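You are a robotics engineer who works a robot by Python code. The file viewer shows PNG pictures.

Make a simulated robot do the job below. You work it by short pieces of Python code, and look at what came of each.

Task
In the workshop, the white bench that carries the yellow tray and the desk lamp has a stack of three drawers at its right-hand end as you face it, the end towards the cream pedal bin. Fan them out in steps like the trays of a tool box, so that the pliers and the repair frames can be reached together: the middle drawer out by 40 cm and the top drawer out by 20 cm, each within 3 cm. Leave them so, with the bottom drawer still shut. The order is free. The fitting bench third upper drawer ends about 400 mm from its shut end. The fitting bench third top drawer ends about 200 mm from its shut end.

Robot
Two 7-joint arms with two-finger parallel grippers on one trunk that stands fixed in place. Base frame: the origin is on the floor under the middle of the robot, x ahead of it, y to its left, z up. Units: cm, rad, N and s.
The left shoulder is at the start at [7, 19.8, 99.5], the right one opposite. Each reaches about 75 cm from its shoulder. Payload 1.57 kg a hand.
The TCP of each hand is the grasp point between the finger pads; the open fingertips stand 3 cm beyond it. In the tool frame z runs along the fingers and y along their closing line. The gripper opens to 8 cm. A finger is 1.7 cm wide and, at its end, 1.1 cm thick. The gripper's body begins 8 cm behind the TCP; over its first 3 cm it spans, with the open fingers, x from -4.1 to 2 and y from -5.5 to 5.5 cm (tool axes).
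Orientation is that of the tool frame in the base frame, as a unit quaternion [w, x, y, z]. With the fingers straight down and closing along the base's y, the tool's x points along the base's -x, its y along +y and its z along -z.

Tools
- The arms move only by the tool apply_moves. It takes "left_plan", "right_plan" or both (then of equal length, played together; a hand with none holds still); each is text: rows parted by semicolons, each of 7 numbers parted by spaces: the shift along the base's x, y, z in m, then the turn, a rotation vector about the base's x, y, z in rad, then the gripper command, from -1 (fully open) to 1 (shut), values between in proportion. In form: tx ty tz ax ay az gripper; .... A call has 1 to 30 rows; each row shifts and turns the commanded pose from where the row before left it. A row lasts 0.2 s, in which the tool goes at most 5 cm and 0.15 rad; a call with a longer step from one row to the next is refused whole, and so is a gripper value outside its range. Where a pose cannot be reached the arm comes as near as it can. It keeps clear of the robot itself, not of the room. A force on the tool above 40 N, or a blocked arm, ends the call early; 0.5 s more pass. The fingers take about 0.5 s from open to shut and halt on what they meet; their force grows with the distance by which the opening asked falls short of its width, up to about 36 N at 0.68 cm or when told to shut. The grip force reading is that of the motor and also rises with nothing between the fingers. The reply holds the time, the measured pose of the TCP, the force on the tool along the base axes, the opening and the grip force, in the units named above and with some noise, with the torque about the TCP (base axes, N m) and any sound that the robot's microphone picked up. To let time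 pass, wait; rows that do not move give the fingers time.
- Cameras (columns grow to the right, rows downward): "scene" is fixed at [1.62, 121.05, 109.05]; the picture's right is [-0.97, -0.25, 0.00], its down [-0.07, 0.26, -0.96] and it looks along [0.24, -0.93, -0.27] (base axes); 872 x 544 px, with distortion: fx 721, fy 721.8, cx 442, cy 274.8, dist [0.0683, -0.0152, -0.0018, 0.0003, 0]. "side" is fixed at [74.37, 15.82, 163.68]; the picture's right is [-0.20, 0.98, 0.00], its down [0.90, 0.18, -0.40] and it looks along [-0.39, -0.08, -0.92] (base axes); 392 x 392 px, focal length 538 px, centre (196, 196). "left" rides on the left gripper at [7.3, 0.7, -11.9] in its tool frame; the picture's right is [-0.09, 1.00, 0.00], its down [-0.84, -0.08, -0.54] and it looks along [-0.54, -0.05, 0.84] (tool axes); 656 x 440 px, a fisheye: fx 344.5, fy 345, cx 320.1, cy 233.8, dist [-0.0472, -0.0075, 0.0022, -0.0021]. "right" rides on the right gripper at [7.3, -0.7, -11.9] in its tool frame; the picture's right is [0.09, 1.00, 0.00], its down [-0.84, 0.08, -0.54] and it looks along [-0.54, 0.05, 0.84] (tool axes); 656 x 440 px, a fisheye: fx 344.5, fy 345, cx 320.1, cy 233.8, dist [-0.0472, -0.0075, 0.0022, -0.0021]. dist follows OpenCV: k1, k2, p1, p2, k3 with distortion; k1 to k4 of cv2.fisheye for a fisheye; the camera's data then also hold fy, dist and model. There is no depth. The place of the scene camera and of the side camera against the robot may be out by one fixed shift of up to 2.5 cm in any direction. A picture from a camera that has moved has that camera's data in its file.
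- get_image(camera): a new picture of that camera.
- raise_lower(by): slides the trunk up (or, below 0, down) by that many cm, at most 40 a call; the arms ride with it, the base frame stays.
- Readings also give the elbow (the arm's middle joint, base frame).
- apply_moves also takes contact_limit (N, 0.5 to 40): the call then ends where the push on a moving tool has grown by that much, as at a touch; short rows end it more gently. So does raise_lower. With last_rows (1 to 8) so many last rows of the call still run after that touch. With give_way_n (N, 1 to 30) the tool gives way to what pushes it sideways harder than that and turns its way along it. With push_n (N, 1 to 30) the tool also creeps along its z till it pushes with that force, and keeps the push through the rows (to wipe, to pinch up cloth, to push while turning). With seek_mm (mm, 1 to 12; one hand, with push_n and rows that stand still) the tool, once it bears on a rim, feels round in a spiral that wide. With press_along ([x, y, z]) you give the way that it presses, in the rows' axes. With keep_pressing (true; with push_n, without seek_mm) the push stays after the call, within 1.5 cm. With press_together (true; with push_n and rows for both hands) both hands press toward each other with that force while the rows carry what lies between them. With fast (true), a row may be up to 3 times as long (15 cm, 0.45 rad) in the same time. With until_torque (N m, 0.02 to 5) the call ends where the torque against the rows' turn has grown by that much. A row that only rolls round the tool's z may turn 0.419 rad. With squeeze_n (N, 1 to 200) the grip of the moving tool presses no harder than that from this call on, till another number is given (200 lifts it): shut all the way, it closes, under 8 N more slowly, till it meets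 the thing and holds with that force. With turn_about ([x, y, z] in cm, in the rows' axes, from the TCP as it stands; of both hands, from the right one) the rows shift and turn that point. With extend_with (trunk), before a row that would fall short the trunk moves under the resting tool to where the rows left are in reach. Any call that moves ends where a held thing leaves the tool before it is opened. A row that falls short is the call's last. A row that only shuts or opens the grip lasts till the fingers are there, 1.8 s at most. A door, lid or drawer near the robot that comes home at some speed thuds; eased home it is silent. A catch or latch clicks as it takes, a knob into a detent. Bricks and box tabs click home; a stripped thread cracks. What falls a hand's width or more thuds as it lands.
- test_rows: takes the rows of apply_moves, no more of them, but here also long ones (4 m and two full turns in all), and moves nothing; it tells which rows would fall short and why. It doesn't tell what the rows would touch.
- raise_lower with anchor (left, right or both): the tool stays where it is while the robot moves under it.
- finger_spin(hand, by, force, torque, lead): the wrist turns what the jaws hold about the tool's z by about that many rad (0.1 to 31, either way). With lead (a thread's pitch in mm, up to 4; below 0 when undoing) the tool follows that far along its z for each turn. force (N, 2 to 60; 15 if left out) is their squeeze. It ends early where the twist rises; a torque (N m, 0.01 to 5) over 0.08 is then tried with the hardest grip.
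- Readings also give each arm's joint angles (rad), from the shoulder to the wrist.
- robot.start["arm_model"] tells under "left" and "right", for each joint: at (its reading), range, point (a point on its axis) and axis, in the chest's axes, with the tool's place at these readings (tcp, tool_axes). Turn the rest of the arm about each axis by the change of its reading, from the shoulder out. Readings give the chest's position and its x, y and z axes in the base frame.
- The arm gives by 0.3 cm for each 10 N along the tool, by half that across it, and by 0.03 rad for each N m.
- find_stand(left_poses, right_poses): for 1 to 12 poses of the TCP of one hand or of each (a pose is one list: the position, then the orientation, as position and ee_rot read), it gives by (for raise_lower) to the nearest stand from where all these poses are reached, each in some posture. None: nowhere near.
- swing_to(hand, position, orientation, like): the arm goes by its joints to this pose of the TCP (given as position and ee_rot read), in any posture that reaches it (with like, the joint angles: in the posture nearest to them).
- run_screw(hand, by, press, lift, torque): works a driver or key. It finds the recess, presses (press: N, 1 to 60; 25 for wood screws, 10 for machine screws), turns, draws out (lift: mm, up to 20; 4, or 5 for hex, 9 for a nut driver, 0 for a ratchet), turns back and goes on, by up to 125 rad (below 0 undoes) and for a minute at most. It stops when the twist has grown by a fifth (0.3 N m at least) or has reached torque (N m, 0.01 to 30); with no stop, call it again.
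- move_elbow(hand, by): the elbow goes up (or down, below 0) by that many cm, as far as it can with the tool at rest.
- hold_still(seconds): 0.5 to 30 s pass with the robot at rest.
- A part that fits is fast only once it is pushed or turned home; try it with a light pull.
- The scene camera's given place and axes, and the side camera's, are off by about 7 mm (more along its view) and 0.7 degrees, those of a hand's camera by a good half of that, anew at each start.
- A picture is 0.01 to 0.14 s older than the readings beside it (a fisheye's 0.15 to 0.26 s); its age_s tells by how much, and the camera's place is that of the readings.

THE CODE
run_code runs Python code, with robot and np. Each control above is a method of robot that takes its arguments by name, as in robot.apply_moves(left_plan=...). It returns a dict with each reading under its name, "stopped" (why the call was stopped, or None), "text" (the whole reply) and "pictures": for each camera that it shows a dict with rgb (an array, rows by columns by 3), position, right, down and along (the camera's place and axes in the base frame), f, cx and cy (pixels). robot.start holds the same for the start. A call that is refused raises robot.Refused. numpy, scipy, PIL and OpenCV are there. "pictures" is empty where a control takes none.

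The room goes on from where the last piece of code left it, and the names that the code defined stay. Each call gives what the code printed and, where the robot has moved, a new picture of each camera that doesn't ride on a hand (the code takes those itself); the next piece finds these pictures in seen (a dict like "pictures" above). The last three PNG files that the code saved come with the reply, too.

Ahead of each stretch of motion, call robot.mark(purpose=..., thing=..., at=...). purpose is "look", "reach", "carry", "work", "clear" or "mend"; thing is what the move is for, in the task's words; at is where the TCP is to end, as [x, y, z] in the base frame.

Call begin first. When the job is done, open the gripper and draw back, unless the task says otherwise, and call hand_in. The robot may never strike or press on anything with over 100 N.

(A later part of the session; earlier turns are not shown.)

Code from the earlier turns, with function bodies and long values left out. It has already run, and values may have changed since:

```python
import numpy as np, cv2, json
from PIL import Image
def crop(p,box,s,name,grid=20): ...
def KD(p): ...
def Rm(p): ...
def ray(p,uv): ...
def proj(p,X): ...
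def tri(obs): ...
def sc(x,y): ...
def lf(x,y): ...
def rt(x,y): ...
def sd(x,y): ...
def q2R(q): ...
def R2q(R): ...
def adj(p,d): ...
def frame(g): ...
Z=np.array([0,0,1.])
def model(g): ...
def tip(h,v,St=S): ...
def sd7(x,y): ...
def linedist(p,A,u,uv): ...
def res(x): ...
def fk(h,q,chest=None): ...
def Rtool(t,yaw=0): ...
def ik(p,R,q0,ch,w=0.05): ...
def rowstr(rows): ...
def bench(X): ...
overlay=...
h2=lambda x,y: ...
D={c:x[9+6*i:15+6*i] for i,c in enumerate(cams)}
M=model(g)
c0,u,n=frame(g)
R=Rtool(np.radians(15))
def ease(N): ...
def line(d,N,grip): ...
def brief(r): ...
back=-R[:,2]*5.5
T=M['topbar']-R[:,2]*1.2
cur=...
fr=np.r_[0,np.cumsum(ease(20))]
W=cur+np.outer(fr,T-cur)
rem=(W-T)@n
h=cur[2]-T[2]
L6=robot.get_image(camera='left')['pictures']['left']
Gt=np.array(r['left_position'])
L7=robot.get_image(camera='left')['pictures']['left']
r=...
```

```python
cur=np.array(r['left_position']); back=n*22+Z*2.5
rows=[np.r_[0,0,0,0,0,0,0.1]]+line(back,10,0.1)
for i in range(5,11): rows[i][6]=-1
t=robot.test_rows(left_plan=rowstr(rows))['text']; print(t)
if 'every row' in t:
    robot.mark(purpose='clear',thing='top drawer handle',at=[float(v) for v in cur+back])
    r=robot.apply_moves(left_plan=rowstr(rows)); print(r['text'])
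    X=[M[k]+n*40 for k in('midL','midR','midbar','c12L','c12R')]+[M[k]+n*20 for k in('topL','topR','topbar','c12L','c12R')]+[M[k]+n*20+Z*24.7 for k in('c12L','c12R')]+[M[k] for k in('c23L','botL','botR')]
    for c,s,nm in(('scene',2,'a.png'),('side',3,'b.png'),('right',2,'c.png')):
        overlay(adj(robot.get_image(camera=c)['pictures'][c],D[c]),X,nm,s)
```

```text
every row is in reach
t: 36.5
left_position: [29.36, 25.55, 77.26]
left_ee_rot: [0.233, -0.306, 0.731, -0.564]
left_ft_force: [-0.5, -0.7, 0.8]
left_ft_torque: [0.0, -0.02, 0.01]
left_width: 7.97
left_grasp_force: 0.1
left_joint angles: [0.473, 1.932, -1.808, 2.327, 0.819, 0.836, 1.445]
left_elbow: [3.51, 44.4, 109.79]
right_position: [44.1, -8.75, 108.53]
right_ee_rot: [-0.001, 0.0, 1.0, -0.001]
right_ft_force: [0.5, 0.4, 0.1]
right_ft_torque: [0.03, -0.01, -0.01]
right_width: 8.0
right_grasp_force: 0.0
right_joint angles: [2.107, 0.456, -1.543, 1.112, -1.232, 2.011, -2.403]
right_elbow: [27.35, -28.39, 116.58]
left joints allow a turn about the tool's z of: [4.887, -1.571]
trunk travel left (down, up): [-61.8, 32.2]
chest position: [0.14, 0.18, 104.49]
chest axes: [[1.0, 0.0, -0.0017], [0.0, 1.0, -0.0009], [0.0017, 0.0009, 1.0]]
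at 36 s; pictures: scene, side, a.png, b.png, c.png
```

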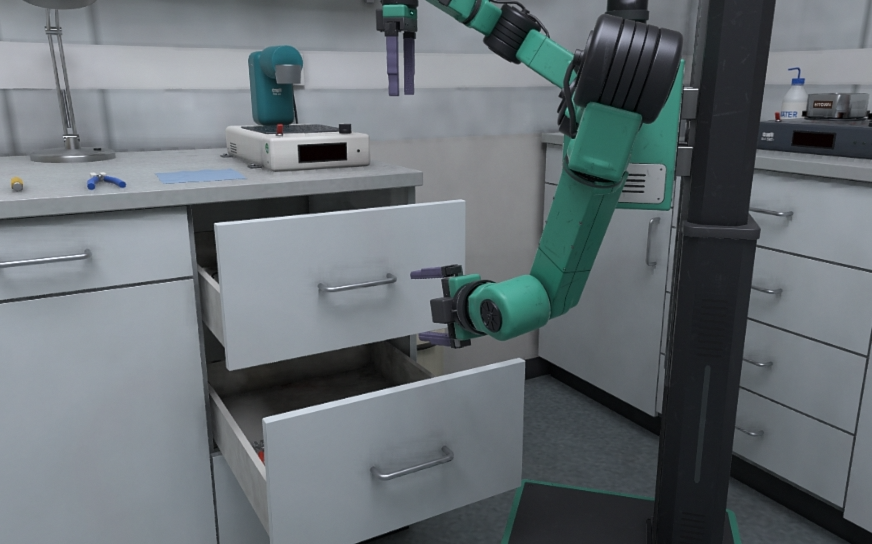

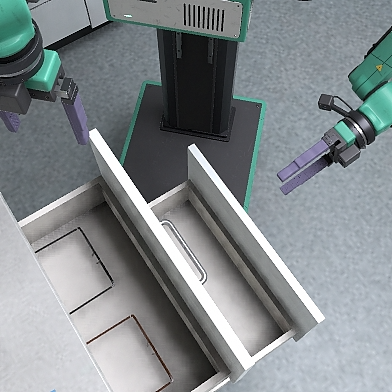

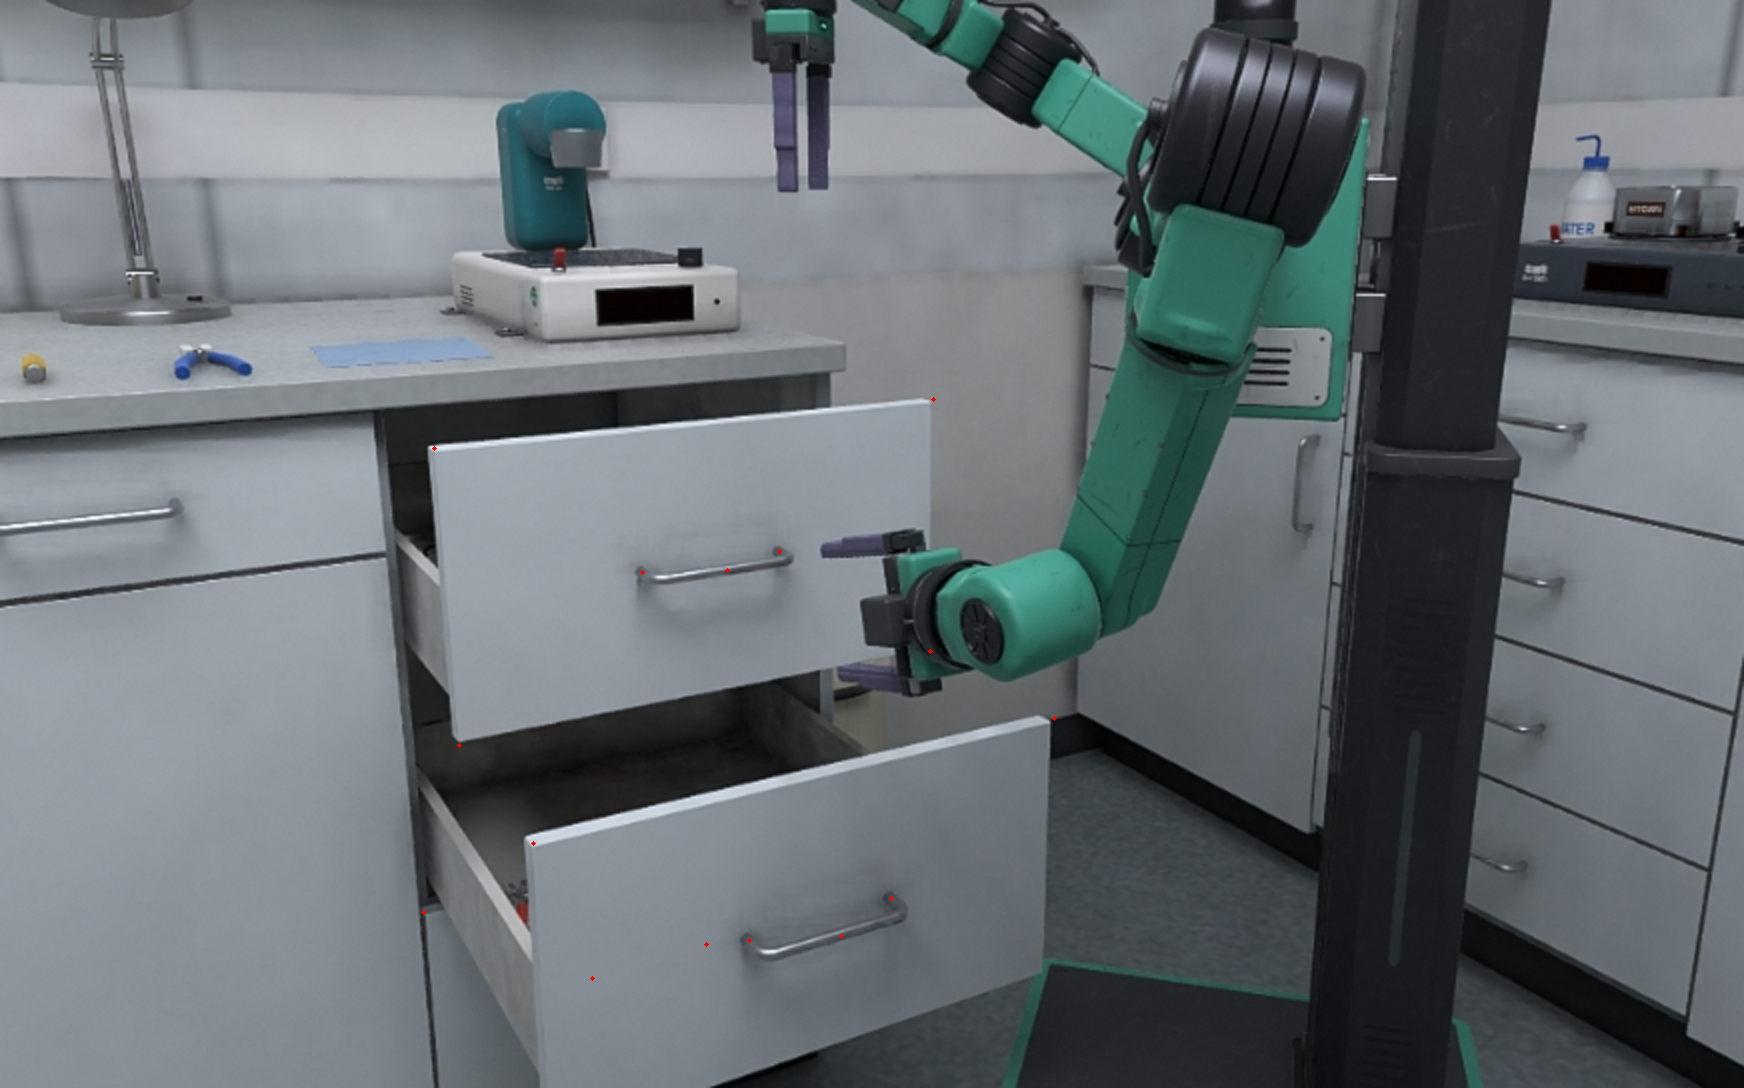

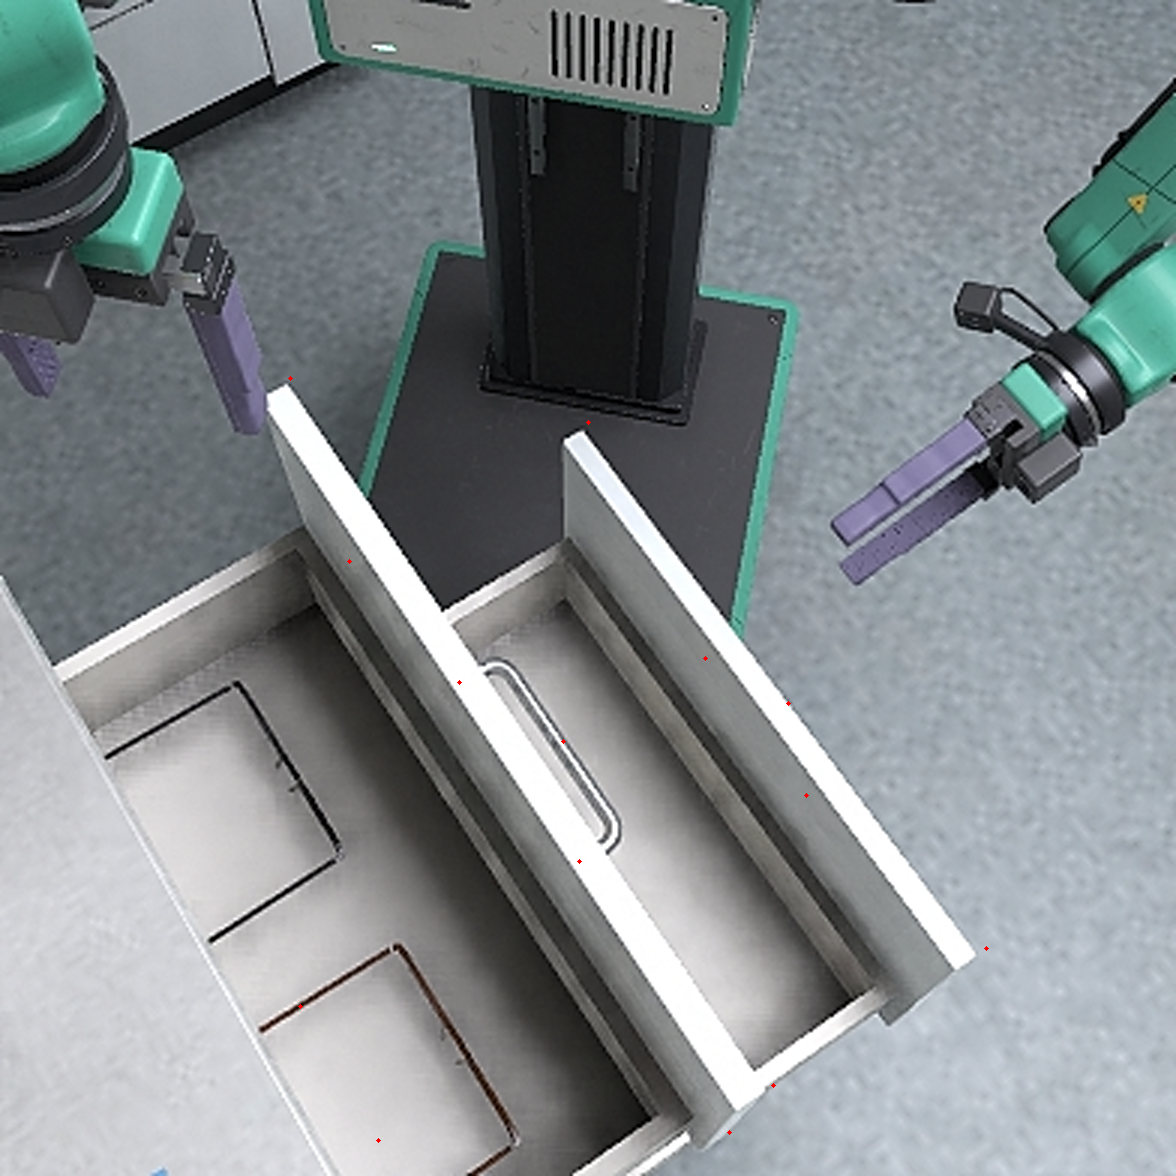

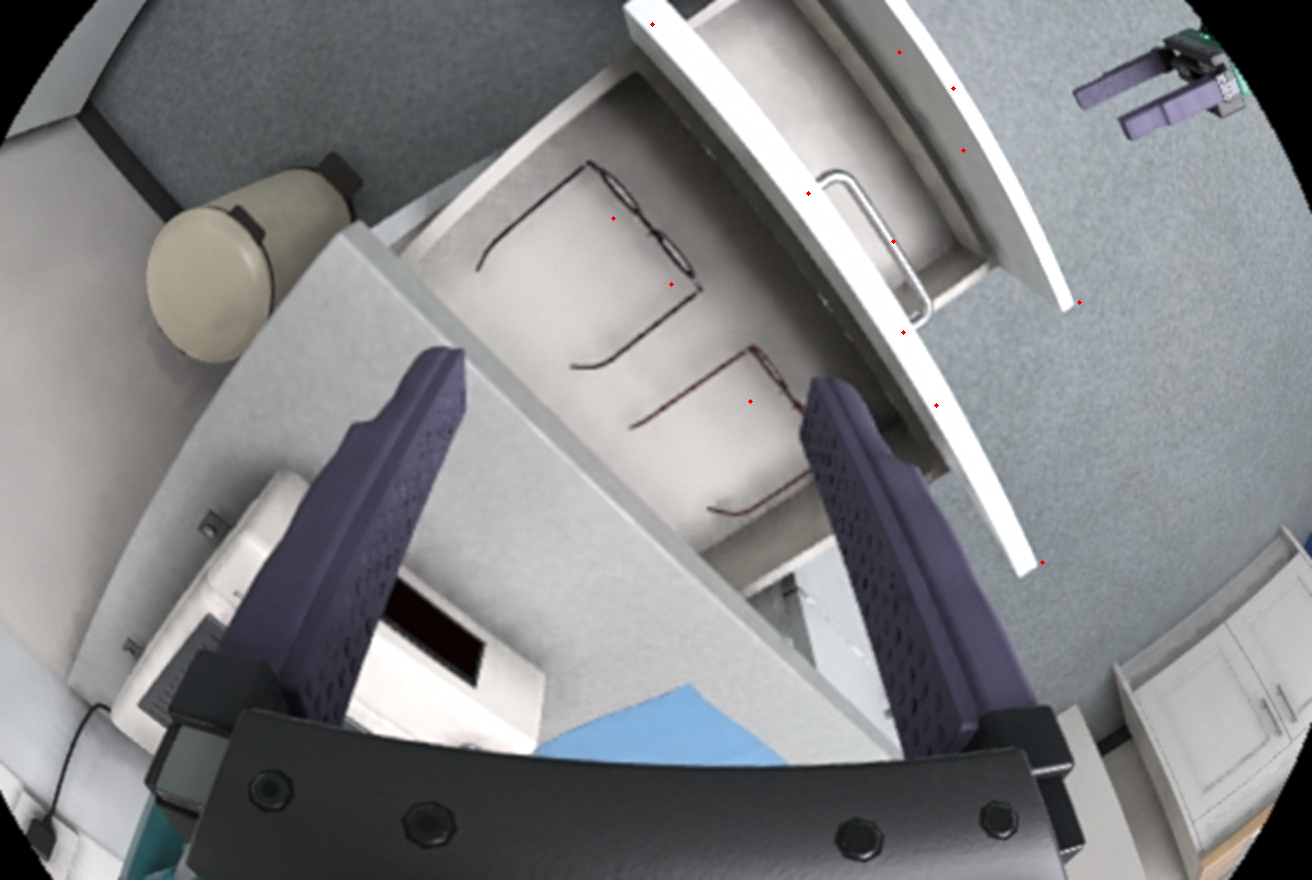

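Request:
hand_in()

```text
Handed in.
```

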